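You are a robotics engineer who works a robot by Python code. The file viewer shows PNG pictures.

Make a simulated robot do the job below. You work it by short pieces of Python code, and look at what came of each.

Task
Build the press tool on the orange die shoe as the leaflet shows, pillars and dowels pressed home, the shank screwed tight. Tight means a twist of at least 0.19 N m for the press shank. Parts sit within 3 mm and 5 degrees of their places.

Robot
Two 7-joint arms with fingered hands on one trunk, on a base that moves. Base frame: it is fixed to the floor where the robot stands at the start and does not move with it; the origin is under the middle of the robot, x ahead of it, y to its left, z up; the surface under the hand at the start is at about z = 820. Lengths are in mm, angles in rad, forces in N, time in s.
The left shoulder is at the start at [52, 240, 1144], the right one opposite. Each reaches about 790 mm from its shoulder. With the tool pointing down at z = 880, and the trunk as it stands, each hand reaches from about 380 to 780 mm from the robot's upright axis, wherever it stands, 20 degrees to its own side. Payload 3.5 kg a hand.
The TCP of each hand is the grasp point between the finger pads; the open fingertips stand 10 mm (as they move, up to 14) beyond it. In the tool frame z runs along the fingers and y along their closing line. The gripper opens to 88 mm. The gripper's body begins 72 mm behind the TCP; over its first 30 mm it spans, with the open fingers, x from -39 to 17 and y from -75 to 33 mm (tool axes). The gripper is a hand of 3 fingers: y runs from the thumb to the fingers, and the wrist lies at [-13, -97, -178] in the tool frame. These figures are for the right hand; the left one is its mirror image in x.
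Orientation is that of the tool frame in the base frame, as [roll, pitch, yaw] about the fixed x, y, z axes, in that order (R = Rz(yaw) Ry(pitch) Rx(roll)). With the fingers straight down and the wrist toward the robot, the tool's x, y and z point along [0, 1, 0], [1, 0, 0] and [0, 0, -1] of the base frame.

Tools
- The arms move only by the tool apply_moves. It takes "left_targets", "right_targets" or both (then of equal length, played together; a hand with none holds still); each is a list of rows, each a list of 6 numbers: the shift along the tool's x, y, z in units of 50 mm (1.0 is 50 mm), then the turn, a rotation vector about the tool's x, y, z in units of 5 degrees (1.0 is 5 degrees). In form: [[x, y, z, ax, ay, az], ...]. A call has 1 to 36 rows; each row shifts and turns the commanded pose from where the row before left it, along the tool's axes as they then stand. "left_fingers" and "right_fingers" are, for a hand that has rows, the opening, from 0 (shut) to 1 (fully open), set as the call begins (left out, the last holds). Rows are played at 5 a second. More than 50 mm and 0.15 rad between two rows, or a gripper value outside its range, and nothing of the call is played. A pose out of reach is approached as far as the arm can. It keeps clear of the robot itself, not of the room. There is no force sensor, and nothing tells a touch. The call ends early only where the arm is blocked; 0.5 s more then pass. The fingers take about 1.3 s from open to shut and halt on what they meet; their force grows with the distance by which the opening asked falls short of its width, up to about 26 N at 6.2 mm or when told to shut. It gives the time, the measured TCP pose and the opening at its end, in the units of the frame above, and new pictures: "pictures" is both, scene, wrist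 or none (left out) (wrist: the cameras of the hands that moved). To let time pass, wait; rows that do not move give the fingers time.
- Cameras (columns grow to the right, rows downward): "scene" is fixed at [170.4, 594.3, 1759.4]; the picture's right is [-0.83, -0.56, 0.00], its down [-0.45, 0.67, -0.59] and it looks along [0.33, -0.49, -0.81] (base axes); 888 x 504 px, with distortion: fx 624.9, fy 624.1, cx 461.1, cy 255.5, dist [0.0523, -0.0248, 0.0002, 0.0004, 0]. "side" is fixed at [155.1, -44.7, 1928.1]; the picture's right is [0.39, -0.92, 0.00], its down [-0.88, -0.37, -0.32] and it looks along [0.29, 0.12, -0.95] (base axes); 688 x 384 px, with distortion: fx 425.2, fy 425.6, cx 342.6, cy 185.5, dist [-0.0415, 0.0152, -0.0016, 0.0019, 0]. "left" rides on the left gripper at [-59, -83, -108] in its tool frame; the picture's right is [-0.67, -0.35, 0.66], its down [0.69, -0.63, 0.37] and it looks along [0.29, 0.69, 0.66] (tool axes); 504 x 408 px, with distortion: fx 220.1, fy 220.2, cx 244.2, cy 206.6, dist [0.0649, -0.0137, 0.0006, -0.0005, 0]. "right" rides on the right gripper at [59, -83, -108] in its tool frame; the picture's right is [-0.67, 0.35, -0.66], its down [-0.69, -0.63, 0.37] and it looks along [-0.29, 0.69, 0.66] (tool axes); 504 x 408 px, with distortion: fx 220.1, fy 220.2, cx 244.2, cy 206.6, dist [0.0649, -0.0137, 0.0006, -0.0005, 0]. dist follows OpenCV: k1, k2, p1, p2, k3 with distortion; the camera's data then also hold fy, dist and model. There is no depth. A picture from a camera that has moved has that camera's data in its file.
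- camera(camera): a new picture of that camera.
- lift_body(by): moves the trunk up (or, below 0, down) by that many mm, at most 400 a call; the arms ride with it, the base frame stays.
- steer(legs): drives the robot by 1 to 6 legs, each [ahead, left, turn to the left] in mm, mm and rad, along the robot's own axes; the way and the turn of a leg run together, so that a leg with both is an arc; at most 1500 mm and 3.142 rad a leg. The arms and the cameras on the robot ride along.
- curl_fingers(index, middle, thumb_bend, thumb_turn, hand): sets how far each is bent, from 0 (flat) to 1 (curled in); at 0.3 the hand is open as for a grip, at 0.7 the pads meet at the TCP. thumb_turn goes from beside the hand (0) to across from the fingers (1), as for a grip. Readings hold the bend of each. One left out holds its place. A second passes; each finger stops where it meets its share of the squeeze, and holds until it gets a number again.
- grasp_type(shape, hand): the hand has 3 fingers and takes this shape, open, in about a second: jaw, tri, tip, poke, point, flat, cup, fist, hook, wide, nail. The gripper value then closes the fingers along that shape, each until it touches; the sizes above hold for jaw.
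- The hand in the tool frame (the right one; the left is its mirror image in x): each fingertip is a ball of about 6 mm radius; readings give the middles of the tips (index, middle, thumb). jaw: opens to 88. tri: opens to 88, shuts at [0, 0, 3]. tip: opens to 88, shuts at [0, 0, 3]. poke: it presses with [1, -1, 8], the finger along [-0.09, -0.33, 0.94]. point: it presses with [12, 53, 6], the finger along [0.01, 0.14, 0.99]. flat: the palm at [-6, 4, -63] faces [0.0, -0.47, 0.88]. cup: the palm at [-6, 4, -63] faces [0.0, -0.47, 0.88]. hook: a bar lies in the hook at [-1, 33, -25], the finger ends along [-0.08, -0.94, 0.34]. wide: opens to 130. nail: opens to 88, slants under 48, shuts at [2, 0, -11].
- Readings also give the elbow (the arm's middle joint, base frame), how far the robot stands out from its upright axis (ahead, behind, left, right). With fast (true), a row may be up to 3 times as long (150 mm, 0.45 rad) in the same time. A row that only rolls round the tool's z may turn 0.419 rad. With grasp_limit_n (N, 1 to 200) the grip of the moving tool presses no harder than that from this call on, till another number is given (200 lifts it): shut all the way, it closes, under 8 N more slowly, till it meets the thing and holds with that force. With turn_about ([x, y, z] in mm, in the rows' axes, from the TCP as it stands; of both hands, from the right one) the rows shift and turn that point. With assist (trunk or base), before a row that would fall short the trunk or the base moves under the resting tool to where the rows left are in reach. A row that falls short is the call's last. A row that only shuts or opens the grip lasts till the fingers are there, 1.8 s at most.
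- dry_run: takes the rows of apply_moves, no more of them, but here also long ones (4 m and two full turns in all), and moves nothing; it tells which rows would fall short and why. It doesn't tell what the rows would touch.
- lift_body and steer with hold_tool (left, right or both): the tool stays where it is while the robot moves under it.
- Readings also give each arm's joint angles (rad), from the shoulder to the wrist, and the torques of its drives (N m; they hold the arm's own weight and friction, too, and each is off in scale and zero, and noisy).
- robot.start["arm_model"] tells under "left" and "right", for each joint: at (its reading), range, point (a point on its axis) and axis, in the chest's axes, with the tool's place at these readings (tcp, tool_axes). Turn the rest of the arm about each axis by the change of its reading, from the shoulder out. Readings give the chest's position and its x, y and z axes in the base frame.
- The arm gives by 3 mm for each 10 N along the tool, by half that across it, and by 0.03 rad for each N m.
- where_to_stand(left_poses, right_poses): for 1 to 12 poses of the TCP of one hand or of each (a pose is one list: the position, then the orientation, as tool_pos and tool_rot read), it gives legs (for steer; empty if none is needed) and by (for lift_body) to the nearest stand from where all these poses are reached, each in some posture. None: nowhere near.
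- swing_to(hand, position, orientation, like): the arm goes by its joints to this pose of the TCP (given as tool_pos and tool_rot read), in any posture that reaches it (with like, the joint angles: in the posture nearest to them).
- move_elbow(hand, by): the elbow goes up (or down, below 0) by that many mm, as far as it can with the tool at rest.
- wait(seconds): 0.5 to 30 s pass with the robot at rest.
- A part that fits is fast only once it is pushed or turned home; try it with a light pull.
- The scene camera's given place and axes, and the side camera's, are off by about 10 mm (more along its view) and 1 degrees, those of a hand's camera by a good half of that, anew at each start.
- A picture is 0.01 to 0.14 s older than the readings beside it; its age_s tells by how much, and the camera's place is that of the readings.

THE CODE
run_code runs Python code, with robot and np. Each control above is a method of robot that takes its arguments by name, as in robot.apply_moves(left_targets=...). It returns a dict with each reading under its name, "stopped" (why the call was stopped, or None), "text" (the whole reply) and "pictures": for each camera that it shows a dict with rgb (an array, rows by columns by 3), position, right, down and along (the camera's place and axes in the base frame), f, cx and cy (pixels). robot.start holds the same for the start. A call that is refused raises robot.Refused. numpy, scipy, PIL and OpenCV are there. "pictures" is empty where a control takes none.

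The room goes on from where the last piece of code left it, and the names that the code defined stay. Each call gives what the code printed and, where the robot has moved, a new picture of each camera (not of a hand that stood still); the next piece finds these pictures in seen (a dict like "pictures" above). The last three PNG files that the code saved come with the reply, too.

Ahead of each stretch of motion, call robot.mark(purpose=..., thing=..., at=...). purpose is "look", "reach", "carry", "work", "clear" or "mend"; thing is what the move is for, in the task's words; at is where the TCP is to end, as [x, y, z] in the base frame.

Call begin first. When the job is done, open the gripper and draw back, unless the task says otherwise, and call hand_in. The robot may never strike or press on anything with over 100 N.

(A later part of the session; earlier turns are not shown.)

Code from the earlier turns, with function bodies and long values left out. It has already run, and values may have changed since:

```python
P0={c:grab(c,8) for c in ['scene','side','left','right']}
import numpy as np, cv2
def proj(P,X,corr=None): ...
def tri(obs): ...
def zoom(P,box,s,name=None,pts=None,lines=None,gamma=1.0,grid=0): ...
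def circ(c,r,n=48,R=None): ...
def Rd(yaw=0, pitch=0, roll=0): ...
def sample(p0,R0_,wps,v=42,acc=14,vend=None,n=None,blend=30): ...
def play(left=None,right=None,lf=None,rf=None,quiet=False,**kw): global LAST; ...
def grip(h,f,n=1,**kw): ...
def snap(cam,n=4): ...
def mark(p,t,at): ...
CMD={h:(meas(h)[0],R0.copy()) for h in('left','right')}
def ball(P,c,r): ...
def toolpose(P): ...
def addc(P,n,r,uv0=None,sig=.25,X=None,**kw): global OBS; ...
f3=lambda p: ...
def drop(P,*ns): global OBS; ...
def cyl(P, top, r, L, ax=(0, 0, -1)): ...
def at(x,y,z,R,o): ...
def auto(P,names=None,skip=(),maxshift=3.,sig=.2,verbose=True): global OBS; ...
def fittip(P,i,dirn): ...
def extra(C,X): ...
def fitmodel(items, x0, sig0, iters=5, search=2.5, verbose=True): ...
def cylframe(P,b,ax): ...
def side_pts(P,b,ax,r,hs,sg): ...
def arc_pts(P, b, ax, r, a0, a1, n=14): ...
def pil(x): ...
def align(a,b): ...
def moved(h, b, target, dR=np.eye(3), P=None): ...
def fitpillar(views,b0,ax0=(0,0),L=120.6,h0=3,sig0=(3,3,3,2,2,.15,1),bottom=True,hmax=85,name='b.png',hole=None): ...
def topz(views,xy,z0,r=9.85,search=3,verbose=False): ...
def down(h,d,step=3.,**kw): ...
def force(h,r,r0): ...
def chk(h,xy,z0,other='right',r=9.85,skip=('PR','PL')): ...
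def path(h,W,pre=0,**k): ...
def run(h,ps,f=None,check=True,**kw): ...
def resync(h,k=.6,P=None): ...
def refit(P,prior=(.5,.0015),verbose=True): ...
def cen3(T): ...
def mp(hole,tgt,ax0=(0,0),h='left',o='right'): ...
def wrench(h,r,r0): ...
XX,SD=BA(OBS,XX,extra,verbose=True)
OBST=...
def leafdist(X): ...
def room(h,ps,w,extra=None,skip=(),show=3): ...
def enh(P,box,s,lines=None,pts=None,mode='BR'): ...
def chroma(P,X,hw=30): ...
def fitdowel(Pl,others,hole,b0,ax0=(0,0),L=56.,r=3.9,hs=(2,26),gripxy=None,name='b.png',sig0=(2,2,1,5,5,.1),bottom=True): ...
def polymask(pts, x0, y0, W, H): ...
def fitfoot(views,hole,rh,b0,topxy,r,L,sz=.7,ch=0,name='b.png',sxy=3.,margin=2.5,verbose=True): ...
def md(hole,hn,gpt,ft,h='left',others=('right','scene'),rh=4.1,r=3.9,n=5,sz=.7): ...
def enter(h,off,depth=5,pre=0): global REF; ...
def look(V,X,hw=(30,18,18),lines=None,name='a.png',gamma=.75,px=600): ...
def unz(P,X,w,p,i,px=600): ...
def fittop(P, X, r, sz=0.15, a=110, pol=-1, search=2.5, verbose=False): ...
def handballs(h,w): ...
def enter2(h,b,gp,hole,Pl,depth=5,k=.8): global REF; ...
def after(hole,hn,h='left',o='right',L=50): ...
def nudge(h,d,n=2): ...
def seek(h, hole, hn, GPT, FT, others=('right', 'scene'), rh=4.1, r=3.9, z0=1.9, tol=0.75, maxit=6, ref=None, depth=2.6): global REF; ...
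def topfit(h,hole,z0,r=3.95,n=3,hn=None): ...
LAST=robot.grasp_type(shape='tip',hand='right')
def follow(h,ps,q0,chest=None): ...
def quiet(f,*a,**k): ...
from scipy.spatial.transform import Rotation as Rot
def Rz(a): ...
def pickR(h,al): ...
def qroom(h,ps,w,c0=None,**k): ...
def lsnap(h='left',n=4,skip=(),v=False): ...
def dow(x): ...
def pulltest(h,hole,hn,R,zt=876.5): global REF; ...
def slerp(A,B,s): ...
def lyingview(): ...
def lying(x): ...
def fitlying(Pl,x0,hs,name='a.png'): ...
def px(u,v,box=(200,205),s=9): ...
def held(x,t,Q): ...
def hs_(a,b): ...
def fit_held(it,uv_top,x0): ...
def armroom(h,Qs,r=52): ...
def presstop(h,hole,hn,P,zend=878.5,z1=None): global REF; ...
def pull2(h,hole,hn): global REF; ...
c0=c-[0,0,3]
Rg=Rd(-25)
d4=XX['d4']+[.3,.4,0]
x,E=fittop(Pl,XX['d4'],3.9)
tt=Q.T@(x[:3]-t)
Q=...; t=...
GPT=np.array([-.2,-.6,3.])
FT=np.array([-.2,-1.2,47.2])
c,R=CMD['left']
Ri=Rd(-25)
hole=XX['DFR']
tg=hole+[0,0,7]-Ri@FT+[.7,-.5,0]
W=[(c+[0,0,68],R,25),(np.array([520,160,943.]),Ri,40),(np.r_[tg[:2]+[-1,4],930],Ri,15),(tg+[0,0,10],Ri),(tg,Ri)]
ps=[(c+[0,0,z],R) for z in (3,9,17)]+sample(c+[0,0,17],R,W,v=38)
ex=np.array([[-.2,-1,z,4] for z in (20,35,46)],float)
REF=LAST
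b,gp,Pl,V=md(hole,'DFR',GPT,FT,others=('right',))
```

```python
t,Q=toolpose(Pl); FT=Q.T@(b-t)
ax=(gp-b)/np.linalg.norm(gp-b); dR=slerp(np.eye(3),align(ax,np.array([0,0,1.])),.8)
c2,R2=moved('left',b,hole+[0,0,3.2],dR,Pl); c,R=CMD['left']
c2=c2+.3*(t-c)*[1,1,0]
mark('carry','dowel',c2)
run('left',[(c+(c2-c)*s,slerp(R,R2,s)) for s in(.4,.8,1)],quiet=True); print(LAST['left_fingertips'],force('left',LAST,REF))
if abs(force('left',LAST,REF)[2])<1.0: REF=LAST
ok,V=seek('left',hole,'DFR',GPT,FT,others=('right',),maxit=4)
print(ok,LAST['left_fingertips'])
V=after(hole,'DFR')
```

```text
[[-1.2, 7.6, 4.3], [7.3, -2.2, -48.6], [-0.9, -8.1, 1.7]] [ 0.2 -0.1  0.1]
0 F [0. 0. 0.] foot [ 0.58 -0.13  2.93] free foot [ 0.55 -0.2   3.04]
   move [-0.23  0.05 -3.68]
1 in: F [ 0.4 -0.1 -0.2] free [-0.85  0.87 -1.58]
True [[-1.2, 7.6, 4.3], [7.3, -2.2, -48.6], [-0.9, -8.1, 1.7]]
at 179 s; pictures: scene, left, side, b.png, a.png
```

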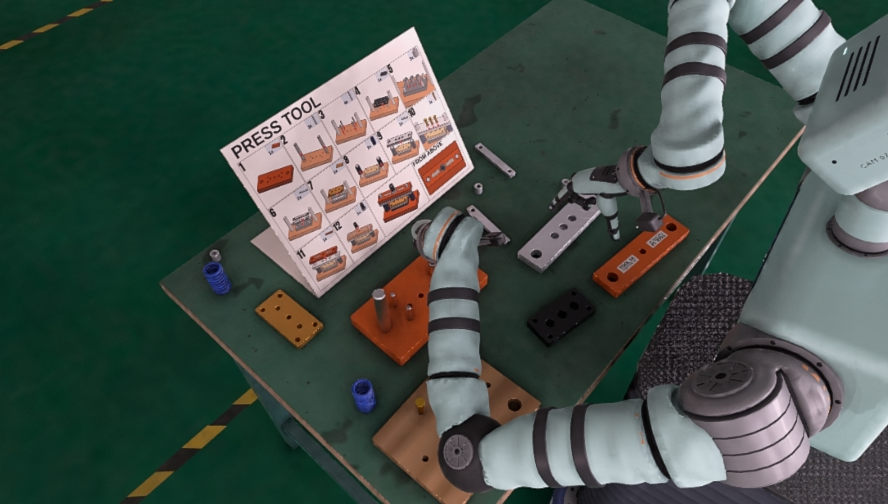

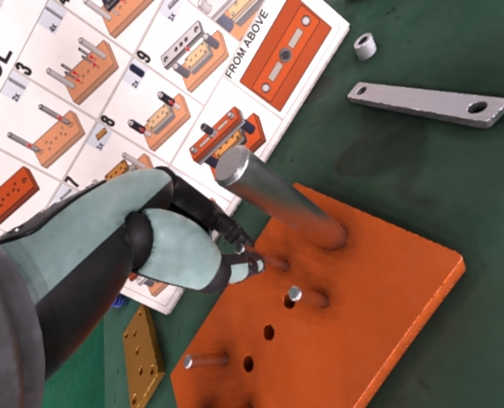

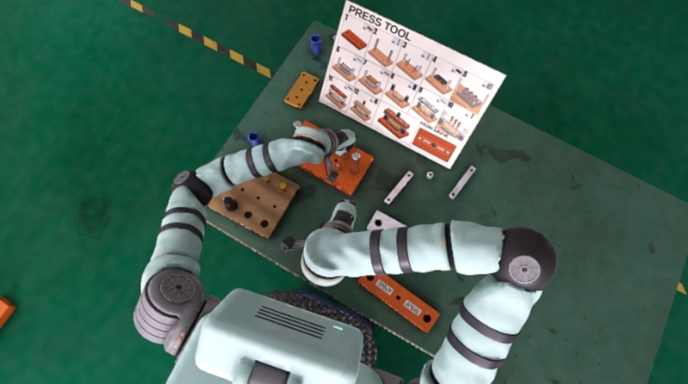

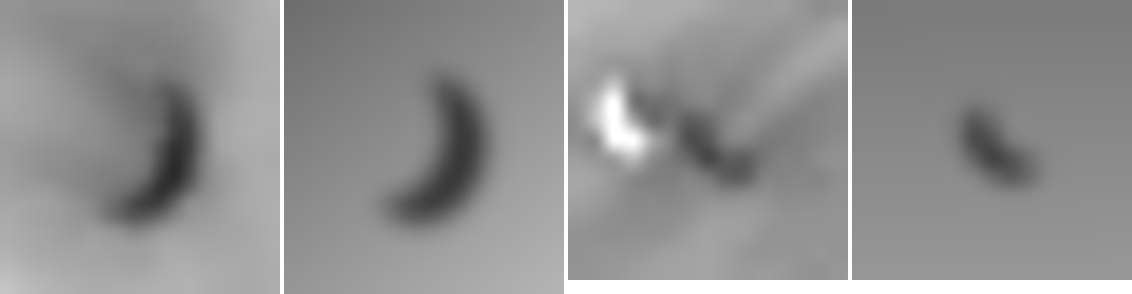

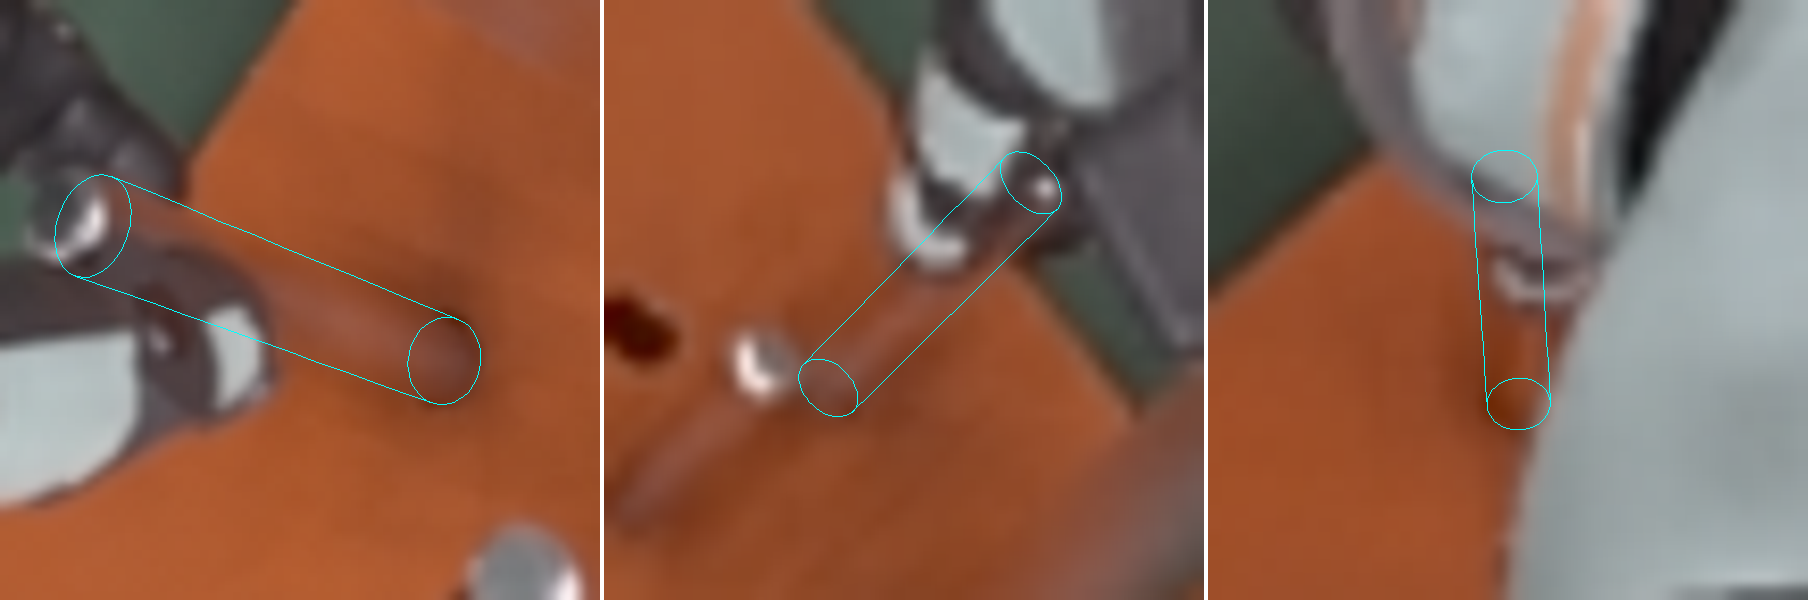

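```python
c,R=CMD['left']; mark('work','dowel',c-[0,0,12])
play(left=[(c+np.array([.5,-.5,0])*min(1,(i+1)/2)-[0,0,2.4*(i+1)],R) for i in range(5)]); print(force('left',LAST,REF))
Pl,z=topfit('left',hole,886,hn='DFR')
zoom(Pl,(210,210,310,300),8,name='b.png',lines=cyl(Pl,np.r_[hole[:2],z],3.9,z-844.5),gamma=.8)
if z<890:
    c,R=CMD['left']; Rv=Rd(-25); tg=np.r_[hole[:2],898.5]-Rv@[-1,-1.4,0]+[.7,-.3,0]
    mark('work','dowel',tg)
    play(left=[(c,R)]*2+[(c+(tg-c)*s,slerp(R,Rv,s)) for s in (.2,.55,.85,1)],lf=.18,quiet=True)
    grip('left',0,1,grasp_limit_n=6)
    Pl=lsnap(skip=['DFR'],v=True); t,Q=toolpose(Pl); REF=LAST
    print('hole in tool',(Q.T@(hole-t)).round(2),t.round(1))
    T=t+np.array(LAST['left_fingertips'])@Q.T
    zoom(Pl,(210,210,310,300),8,name='a.png',lines=cyl(Pl,np.r_[hole[:2],z],3.9,z-844.5)+[ball(Pl,T[0],6),ball(Pl,T[2],7)],gamma=.8)
```

```text
left t 180.4 pos [564.8  98.4 878.7] meas-cmd [-0.9 -0.9  0.8] rot err deg [ 0.08  0.25 -0.38] w 6.1 tips [[-1.0, 7.4, 2.9], [7.3, -2.2, -48.6], [-0.3, -10.0, 2.2]]
   q [0.935, 0.656, -0.707, 1.726, 1.121, -1.489, 0.958] tau [11.19, 3.05, 4.24, 2.16, 0.04, 0.18, 0.05] elb [293.9, 368.8, 995.8] chest [14.4, 1.8, 1148.4]
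[0.4 0.2 2.9]
  tcp z 879.0 top 887.8 force [0.4 0.2 2.9] tips [[-1.0, 7.4, 2.9], [7.3, -2.2, -48.6], [-0.3, -10.0, 2.2]]
left t 184.0 pos [566.7 100.3 899.4] meas-cmd [0.  0.3 0.9] rot err deg [ 0.1  -0.46 -0.31] w 0.1 tips [[-1.4, 4.0, 3.2], [8.5, -3.6, -40.3], [-0.4, -7.0, 3.2]]
   q [0.979, 0.674, -0.693, 1.735, 1.204, -1.553, 0.984] tau [13.09, 3.87, 5.38, 2.4, -0.1, 0.3, 0.03] elb [303.1, 367.8, 1005.5] chest [14.9, 1.8, 1148.4]
left 226 ['SL', 'SM', 'SR', 'r1F', 'r1N', 'y1', 'y2', 'y3', 'yFL', 'yFR', 'yNL', 'yNR']
refit left 226 12 [ 0.51 -0.23 -0.69] [-0.05 -0.   -0.08] rms px 0.13
hole in tool [-0.95 -1.05 54.85] [565.2 100.4 899.4]
at 184 s; pictures: scene, left, side, b.png, a.png
```

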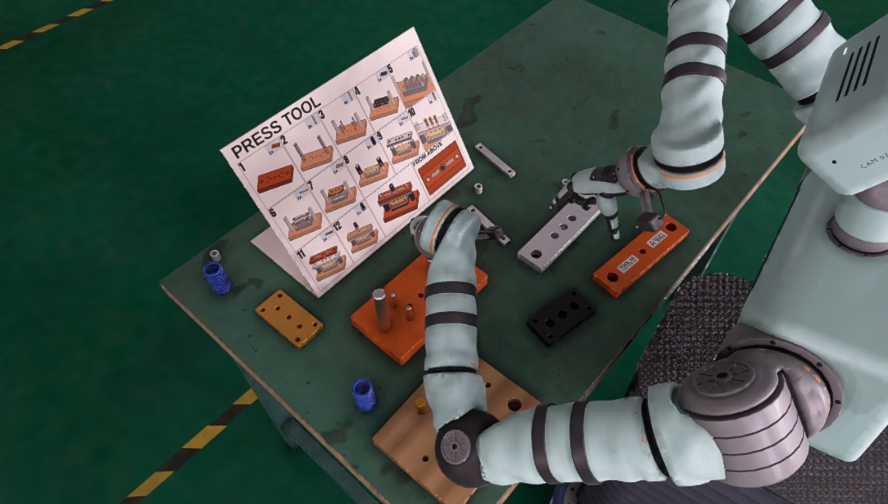

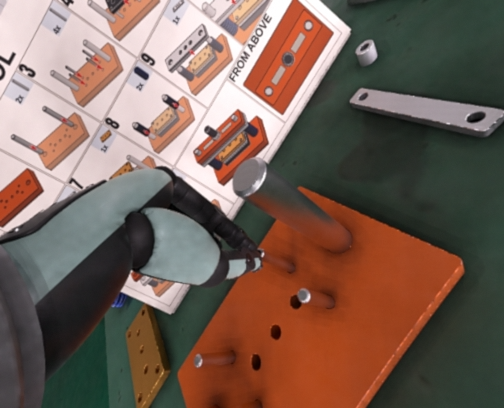

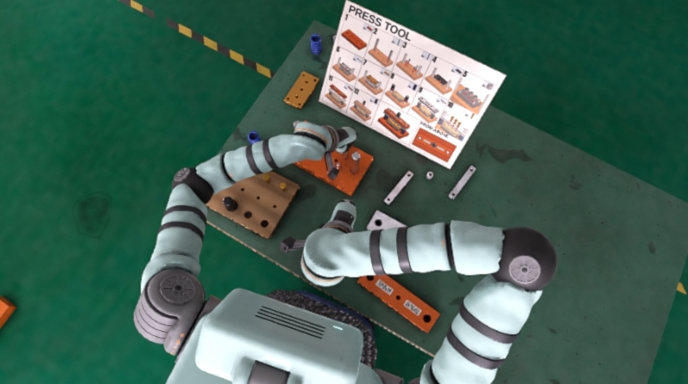

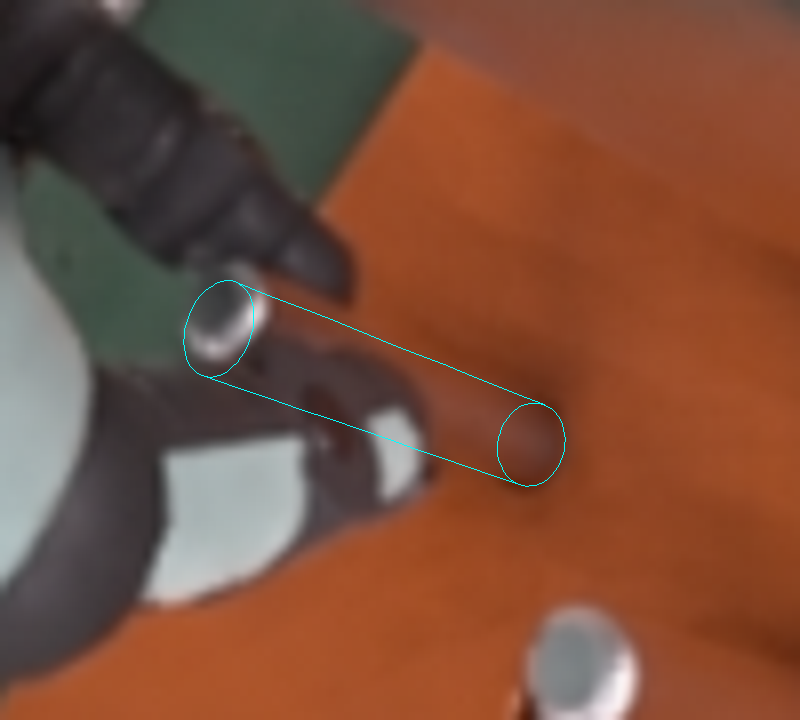

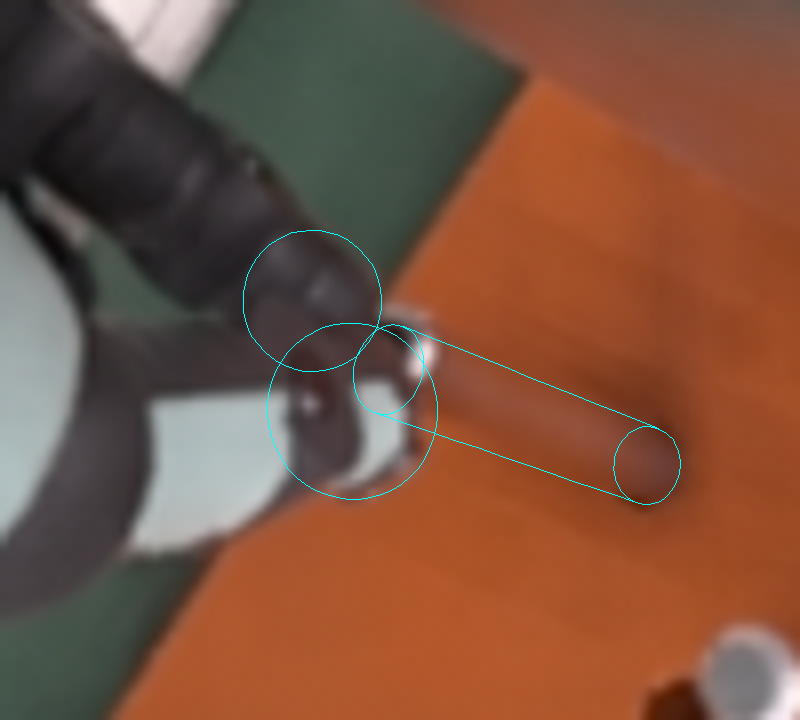

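```python
Pl=presstop('left',hole+Q@[-.7,.2,0]*[1,1,0],'DFR',Pl,879.)
V=after(hole,'DFR',L=36.3)
```

```text
shift [-0.37 -0.53  0.  ]
left t 186.1 pos [564.9  99.3 888.5] meas-cmd [-1.4 -0.2  9.5] rot err deg [-0.18 -0.52 -0.31] w 0.1 tips [[-2.6, -0.4, 2.7], [7.9, -2.1, -47.0], [1.1, -7.4, 3.1]]
   q [0.963, 0.66, -0.7, 1.712, 1.176, -1.518, 0.96] tau [2.26, 2.26, -2.12, -1.35, 1.13, -0.93, -0.14] elb [299.6, 366.1, 1003.3] chest [13.3, -0.8, 1148.4]
  tcp z 889.2 top 878.2 force [ 2.5  0.4 21. ] tips [[-2.6, -0.4, 2.7], [7.9, -2.1, -47.0], [1.1, -7.4, 3.1]]
hole in tool [ 0.2 -1.1 44.7]
at 186 s; pictures: scene, left, side, a.png
```

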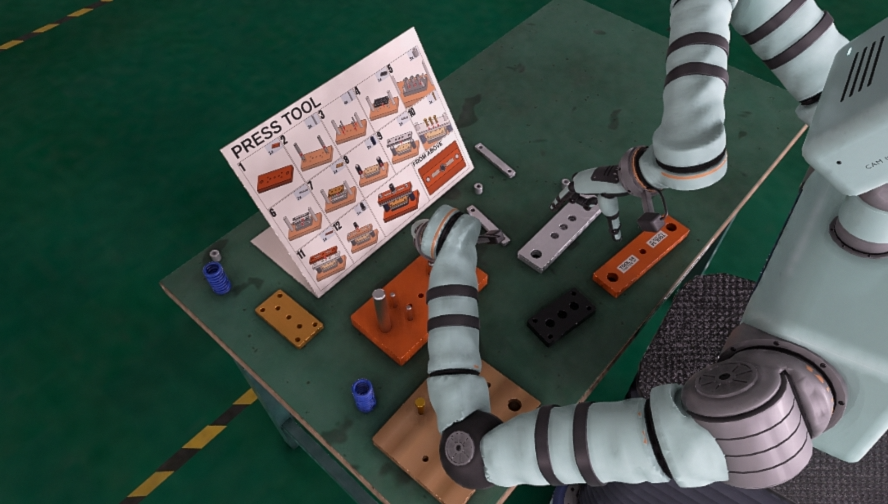

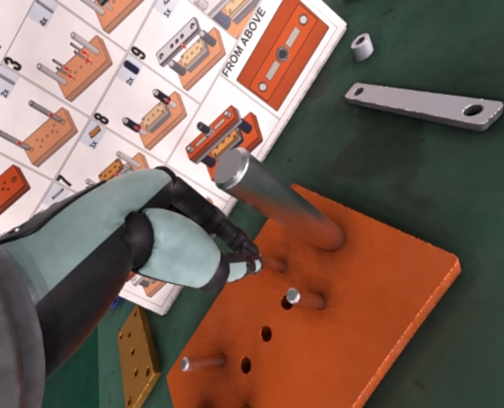

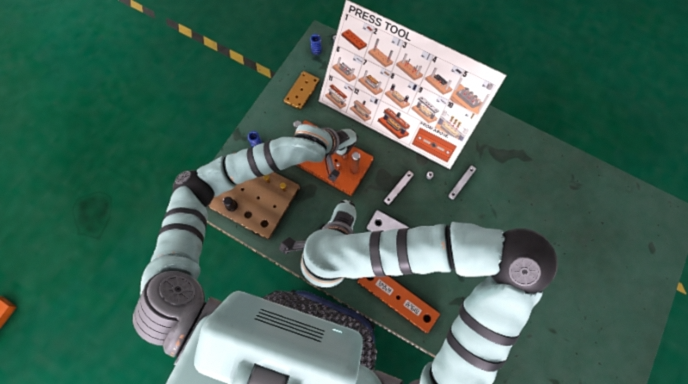

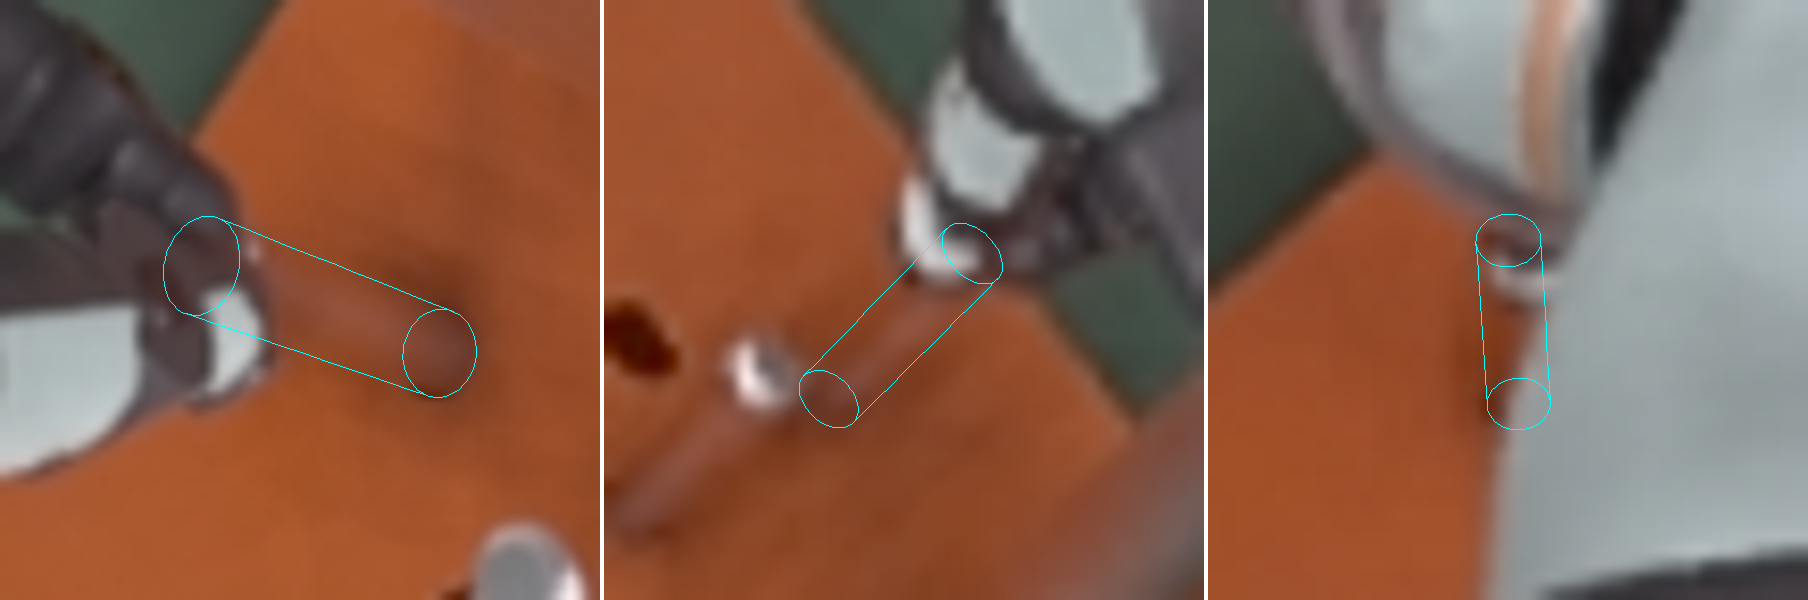

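```python
P=pulltest('left',hole,'DFR',Rd(-25),zt=877)
t,Q=toolpose(P); ht=Q.T@(hole-t)
zoom(P,(210,210,310,300),8,name='a.png',lines=cyl(P,np.r_[hole[:2],880.8],3.9,36.3),gamma=.8)
if abs(ht[0])<1.8: pull2('left',hole,'DFR')
OBST['DFR']=(*XX['DFR'][:2],881,4); SKIP=['PR','PL','DFL','DNL','DNR','DFR']
```

```text
hole in tool [ 0.4 -0.5 33.1]
top before 879.87
hand rose 2.02 force [-1.  -0.6 -6.3] [[-0.9, 6.6, 3.4], [7.5, -2.2, -49.1], [0.0, -11.0, 2.1]]
at 192 s; pictures: scene, left, side, a.png
```

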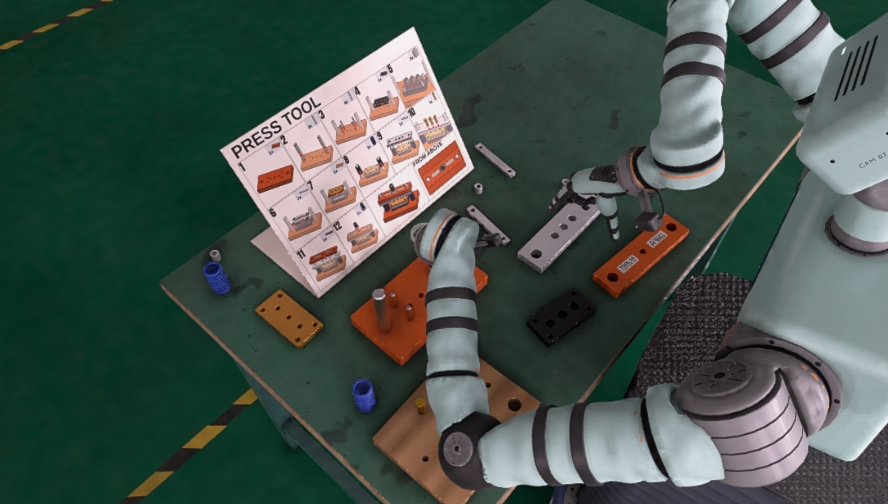

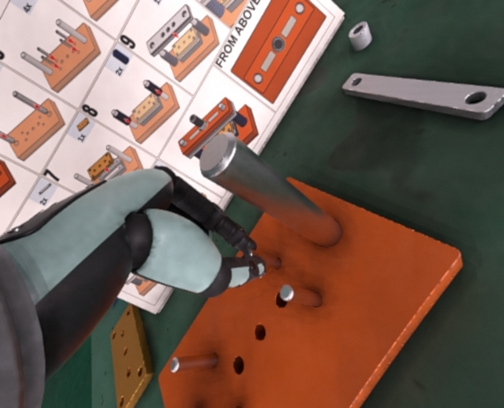

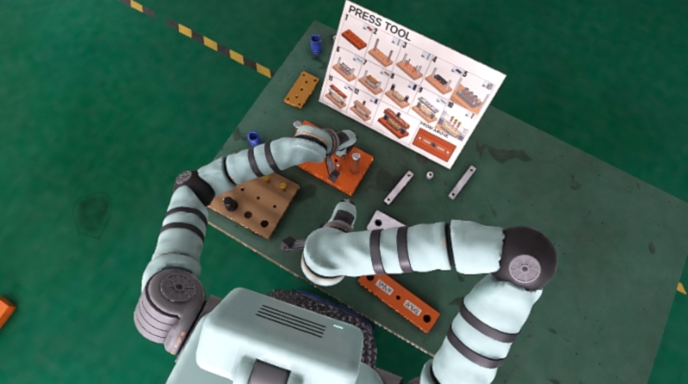

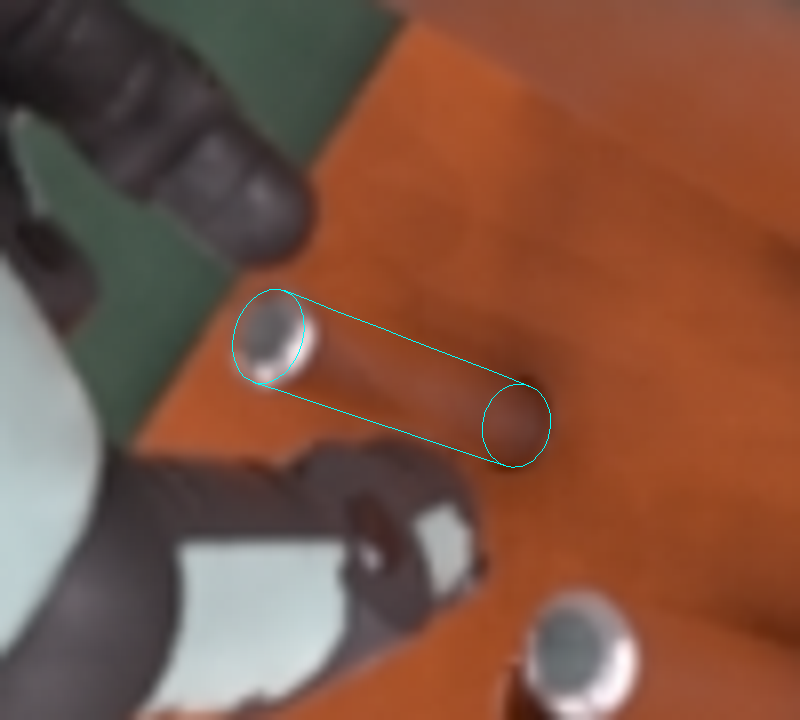

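```python
def rpy(R): return Rot.from_matrix(R).as_euler('xyz').tolist()
def pose(p,R): return [float(v) for v in p]+rpy(R)
def wts(left=None,right=None):
    kw={}
    if left: kw['left_poses']=[pose(*a) for a in left]
    if right: kw['right_poses']=[pose(*a) for a in right]
    r=robot.where_to_stand(**kw); return r['text'].replace('\n',' ')[:220]
SC=XX['SM']; bB=XX['bB']
print('k pick R',wts(right=[([332.5,40,833],Rd(-18.8))]))
print('k pick L',wts(left=[([332.5,40,833],Rd(-18.8))]))
for z in (857,900,965):
    print('shoe R',z,wts(right=[([*SC[:2],z],Rd(-8))]))
for x in (760,800,840,880,920):
    print('far',x,wts(left=[([x,275,833],Rd(-25))]))
for ro in (20,36):
    for yw in (-55,-70,-85):
        R=Rot.from_rotvec(np.radians(ro)*Rd(yw)[:,1]).as_matrix()@Rd(yw); 
        print('bB roll',ro,yw,R[:,2].round(2),wts(left=[([*bB[:2],833],R)]))
```

```text
k pick R legs: [] by: 0.0
k pick L legs: [] by: 0.0
shoe R 857 legs: [[75.0, 75.0, 0.0]] by: 0.0
shoe R 900 legs: [[75.0, 75.0, 0.0]] by: 0.0
shoe R 965 legs: [[75.0, 75.0, 0.0]] by: 0.0
far 760 legs: [[75.0, 0.0, 0.0], [0.0, 0.0, -0.262]] by: -100.0
far 800 legs: [[150.0, 150.0, 0.0]] by: -100.0
far 840 legs: [[150.0, 150.0, 0.0], [0.0, 0.0, -0.262]] by: -100.0
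far 880 legs: [[150.0, 150.0, 0.0], [0.0, 0.0, -0.262]] by: -100.0
far 920 legs: [[150.0, 150.0, 0.0], [0.0, 0.0, -0.262]] by: -100.0
bB roll 20 -55 [ 0.28  0.2  -0.94] legs: [[150.0, 150.0, 0.0], [0.0, 0.0, -0.262]] by: -100.0
bB roll 20 -70 [ 0.32  0.12 -0.94] legs: [[150.0, 150.0, 0.0], [0.0, 0.0, -0.262]] by: -100.0
bB roll 20 -85 [ 0.34  0.03 -0.94] legs: [[150.0, 150.0, 0.0], [0.0, 0.0, -0.262]] by: -100.0
bB roll 36 -55 [ 0.48  0.34 -0.81] legs: [[150.0, 150.0, 0.0], [0.0, 0.0, -0.262]] by: -100.0
bB roll 36 -70 [ 0.55  0.2  -0.81] legs: [[150.0, 150.0, 0.0], [0.0, 0.0, -0.262]] by: -100.0
bB roll 36 -85 [ 0.59  0.05 -0.81] legs: [[150.0, 150.0, 0.0], [0.0, 0.0, -0.262]] by: -100.0
at 192 s; pictures: scene, side
```

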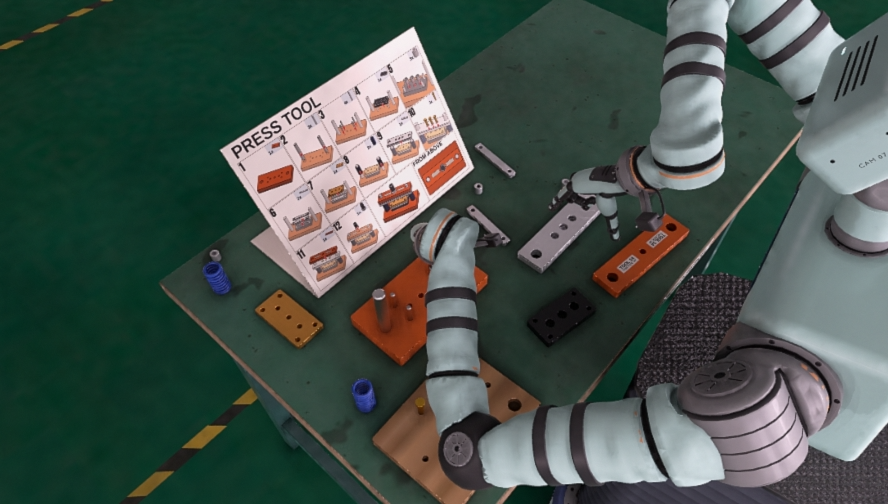

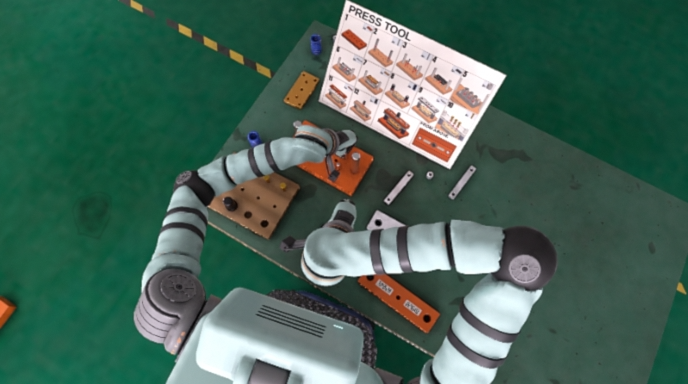

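```python
Pc=snap('scene',5); Ps=snap('side',5)
L=[]
for y in (0,):
    for x in (0,50,100,150,200):
        L.append(proj(Pc,np.array([[x,y,z] for z in np.linspace(300,1300,30)],float)))
for z in (400,600,700,820,900,1000,1100):
    L.append(proj(Pc,np.array([[x,0,z] for x in np.linspace(0,200,10)],float)))
zoom(Pc,(500,60,888,504),3,name='a.png',lines=L,gamma=.6)
L=[proj(Ps,circ(np.array([0,0,z],float),r)) for z,r in ((250,300),(820,213))]
zoom(Ps,(150,190,520,384),4.5,name='b.png',lines=L,gamma=.6)
print(LAST['stands out'],LAST['robot x, y, heading'])
print(robot.start['text'][:1500])
```

```text
[606.0, 230.0, 442.0, 318.0] [2.1, 4.6, 0.006]
t: 0.0
left_tool_pos: [342.3, 314.9, 1132.7]
left_tool_rot: [3.141, 0.001, 1.571]
left_gripper_width: 87.4
left_shape: jaw
left_bend: [0.3, 0.3, 0.3, 0.97]
left_fingertips: [[-4.7, 49.4, 2.2], [9.0, 49.7, 2.8], [-0.4, -49.4, 1.6]]
left_joint angles: [0.01, 1.709, 0.822, 2.393, 2.25, -1.85, 1.508]
left_joint torques: [4.07, 7.83, 4.26, -2.47, -0.21, 0.16, 0.03]
left_elbow: [81.7, 534.6, 1202.3]
right_tool_pos: [342.4, 23.1, 1061.7]
right_tool_rot: [-3.141, 0.001, 1.57]
right_gripper_width: 87.5
right_shape: jaw
right_bend: [0.3, 0.3, 0.3, 0.97]
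right_fingertips: [[4.3, 48.8, 2.0], [-9.7, 50.1, 3.2], [0.2, -50.1, 0.9]]
right_joint angles: [2.215, 0.651, -1.449, 2.264, -2.299, 1.838, -1.613]
right_joint torques: [10.05, 3.01, 4.88, -1.36, -0.38, -0.09, 0.05]
right_elbow: [329.4, -251.9, 1329.4]
trunk travel left (down, up): [-225.0, 230.0]
robot x, y, heading: [2.1, 4.6, 0.006]
stands out: [407.0, 230.0, 606.0, 318.0]
chest position: [15.0, 1.4, 1148.8]
chest axes: [[0.9899, -0.0002, -0.1419], [0.0, 1.0, -0.0014], [0.1419, 0.0014, 0.9899]]
at 192 s; pictures: a.png, b.png
```

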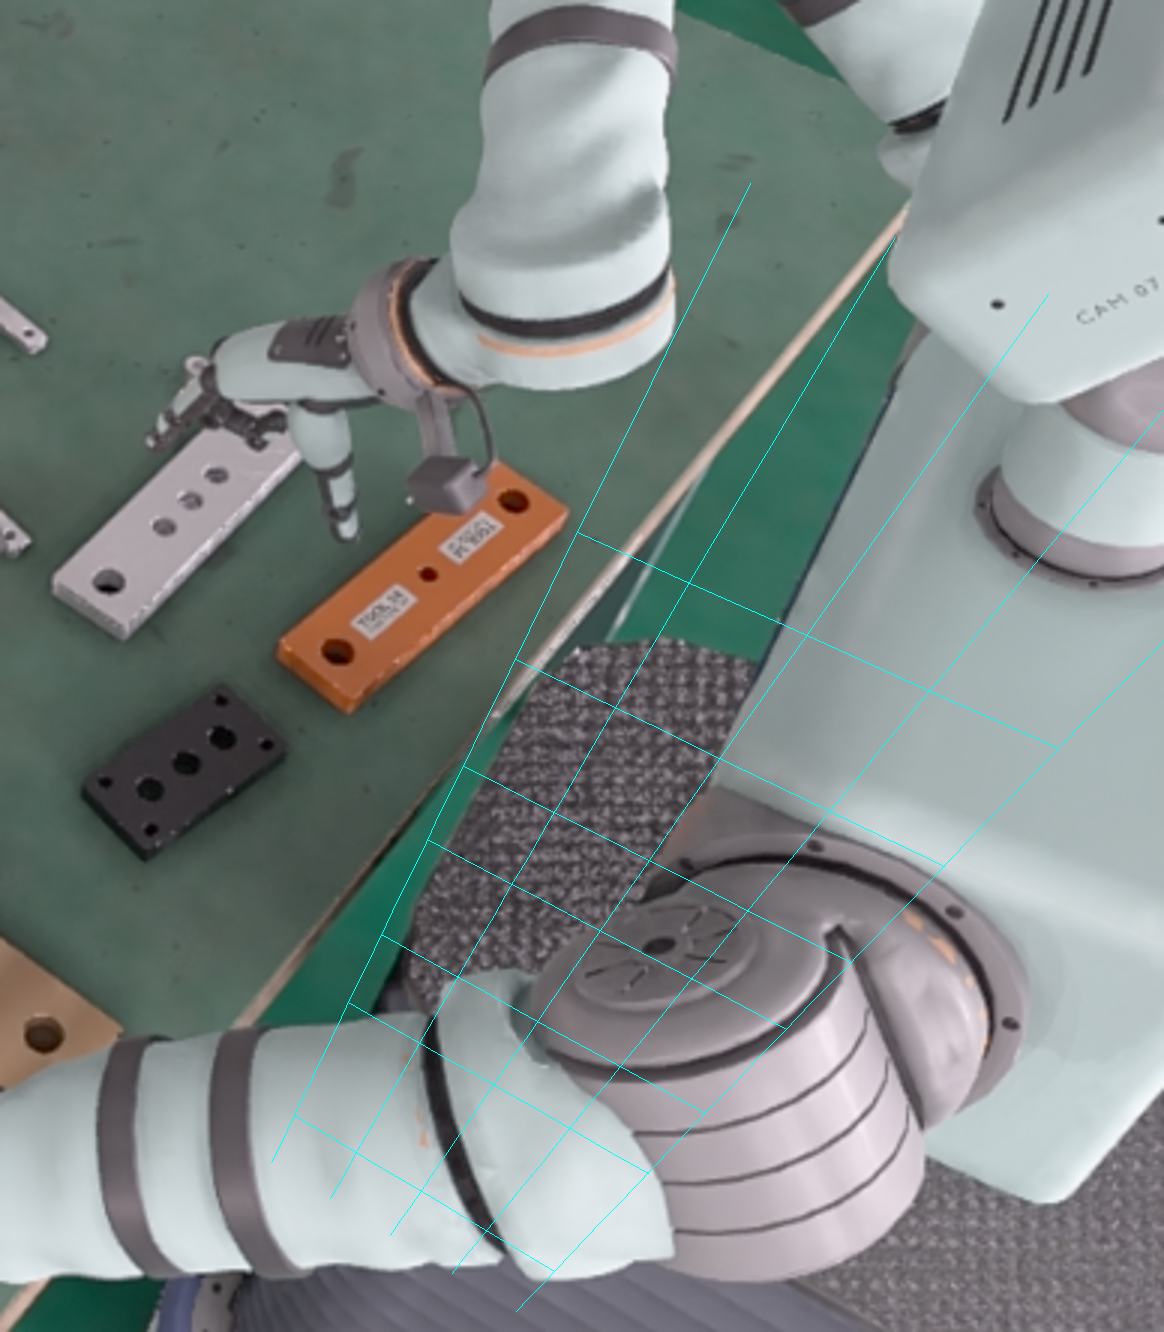

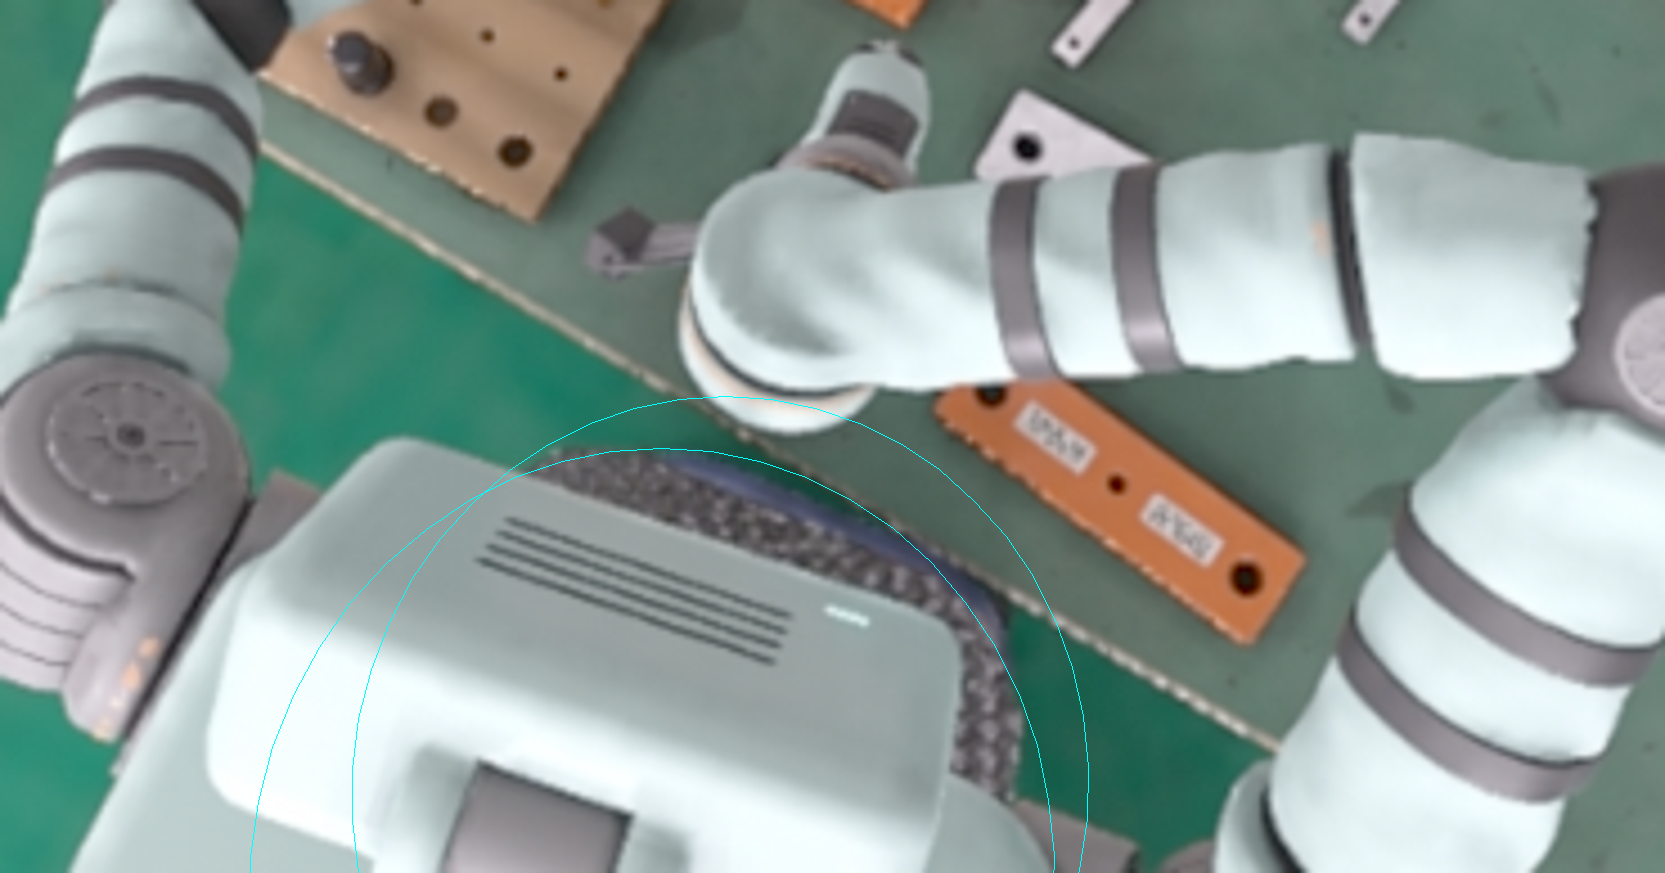

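```python
for a,b_ in (((575,652),(985,612)),((412,945),(560,452))):
    print(tri([(Pc,px(*a,box=(500,60),s=3)),(Ps,px(*b_,box=(150,190),s=4.5))]))
zoom(P0['scene'] if isinstance(P0,dict) and 'scene' in P0 else Pc,(480,120,888,504),3.5,name='a.png',gamma=.55)
zoom(Pc,(140,240,420,504),4,name='b.png',gamma=.5)
zoom(P0['side'] if isinstance(P0,dict) and 'side' in P0 else Ps,(100,130,688,384),3,name='c.png',gamma=.6)
```

```text
(array([ 179.67188723, -113.63011052,  886.04913999]), array([-0.64, -0.37, -0.43,  0.97]))
(array([177.72537204, 117.90229335, 913.76303275]), array([ 1.38,  0.79,  1.08, -2.38]))
at 192 s; pictures: a.png, b.png, c.png
```

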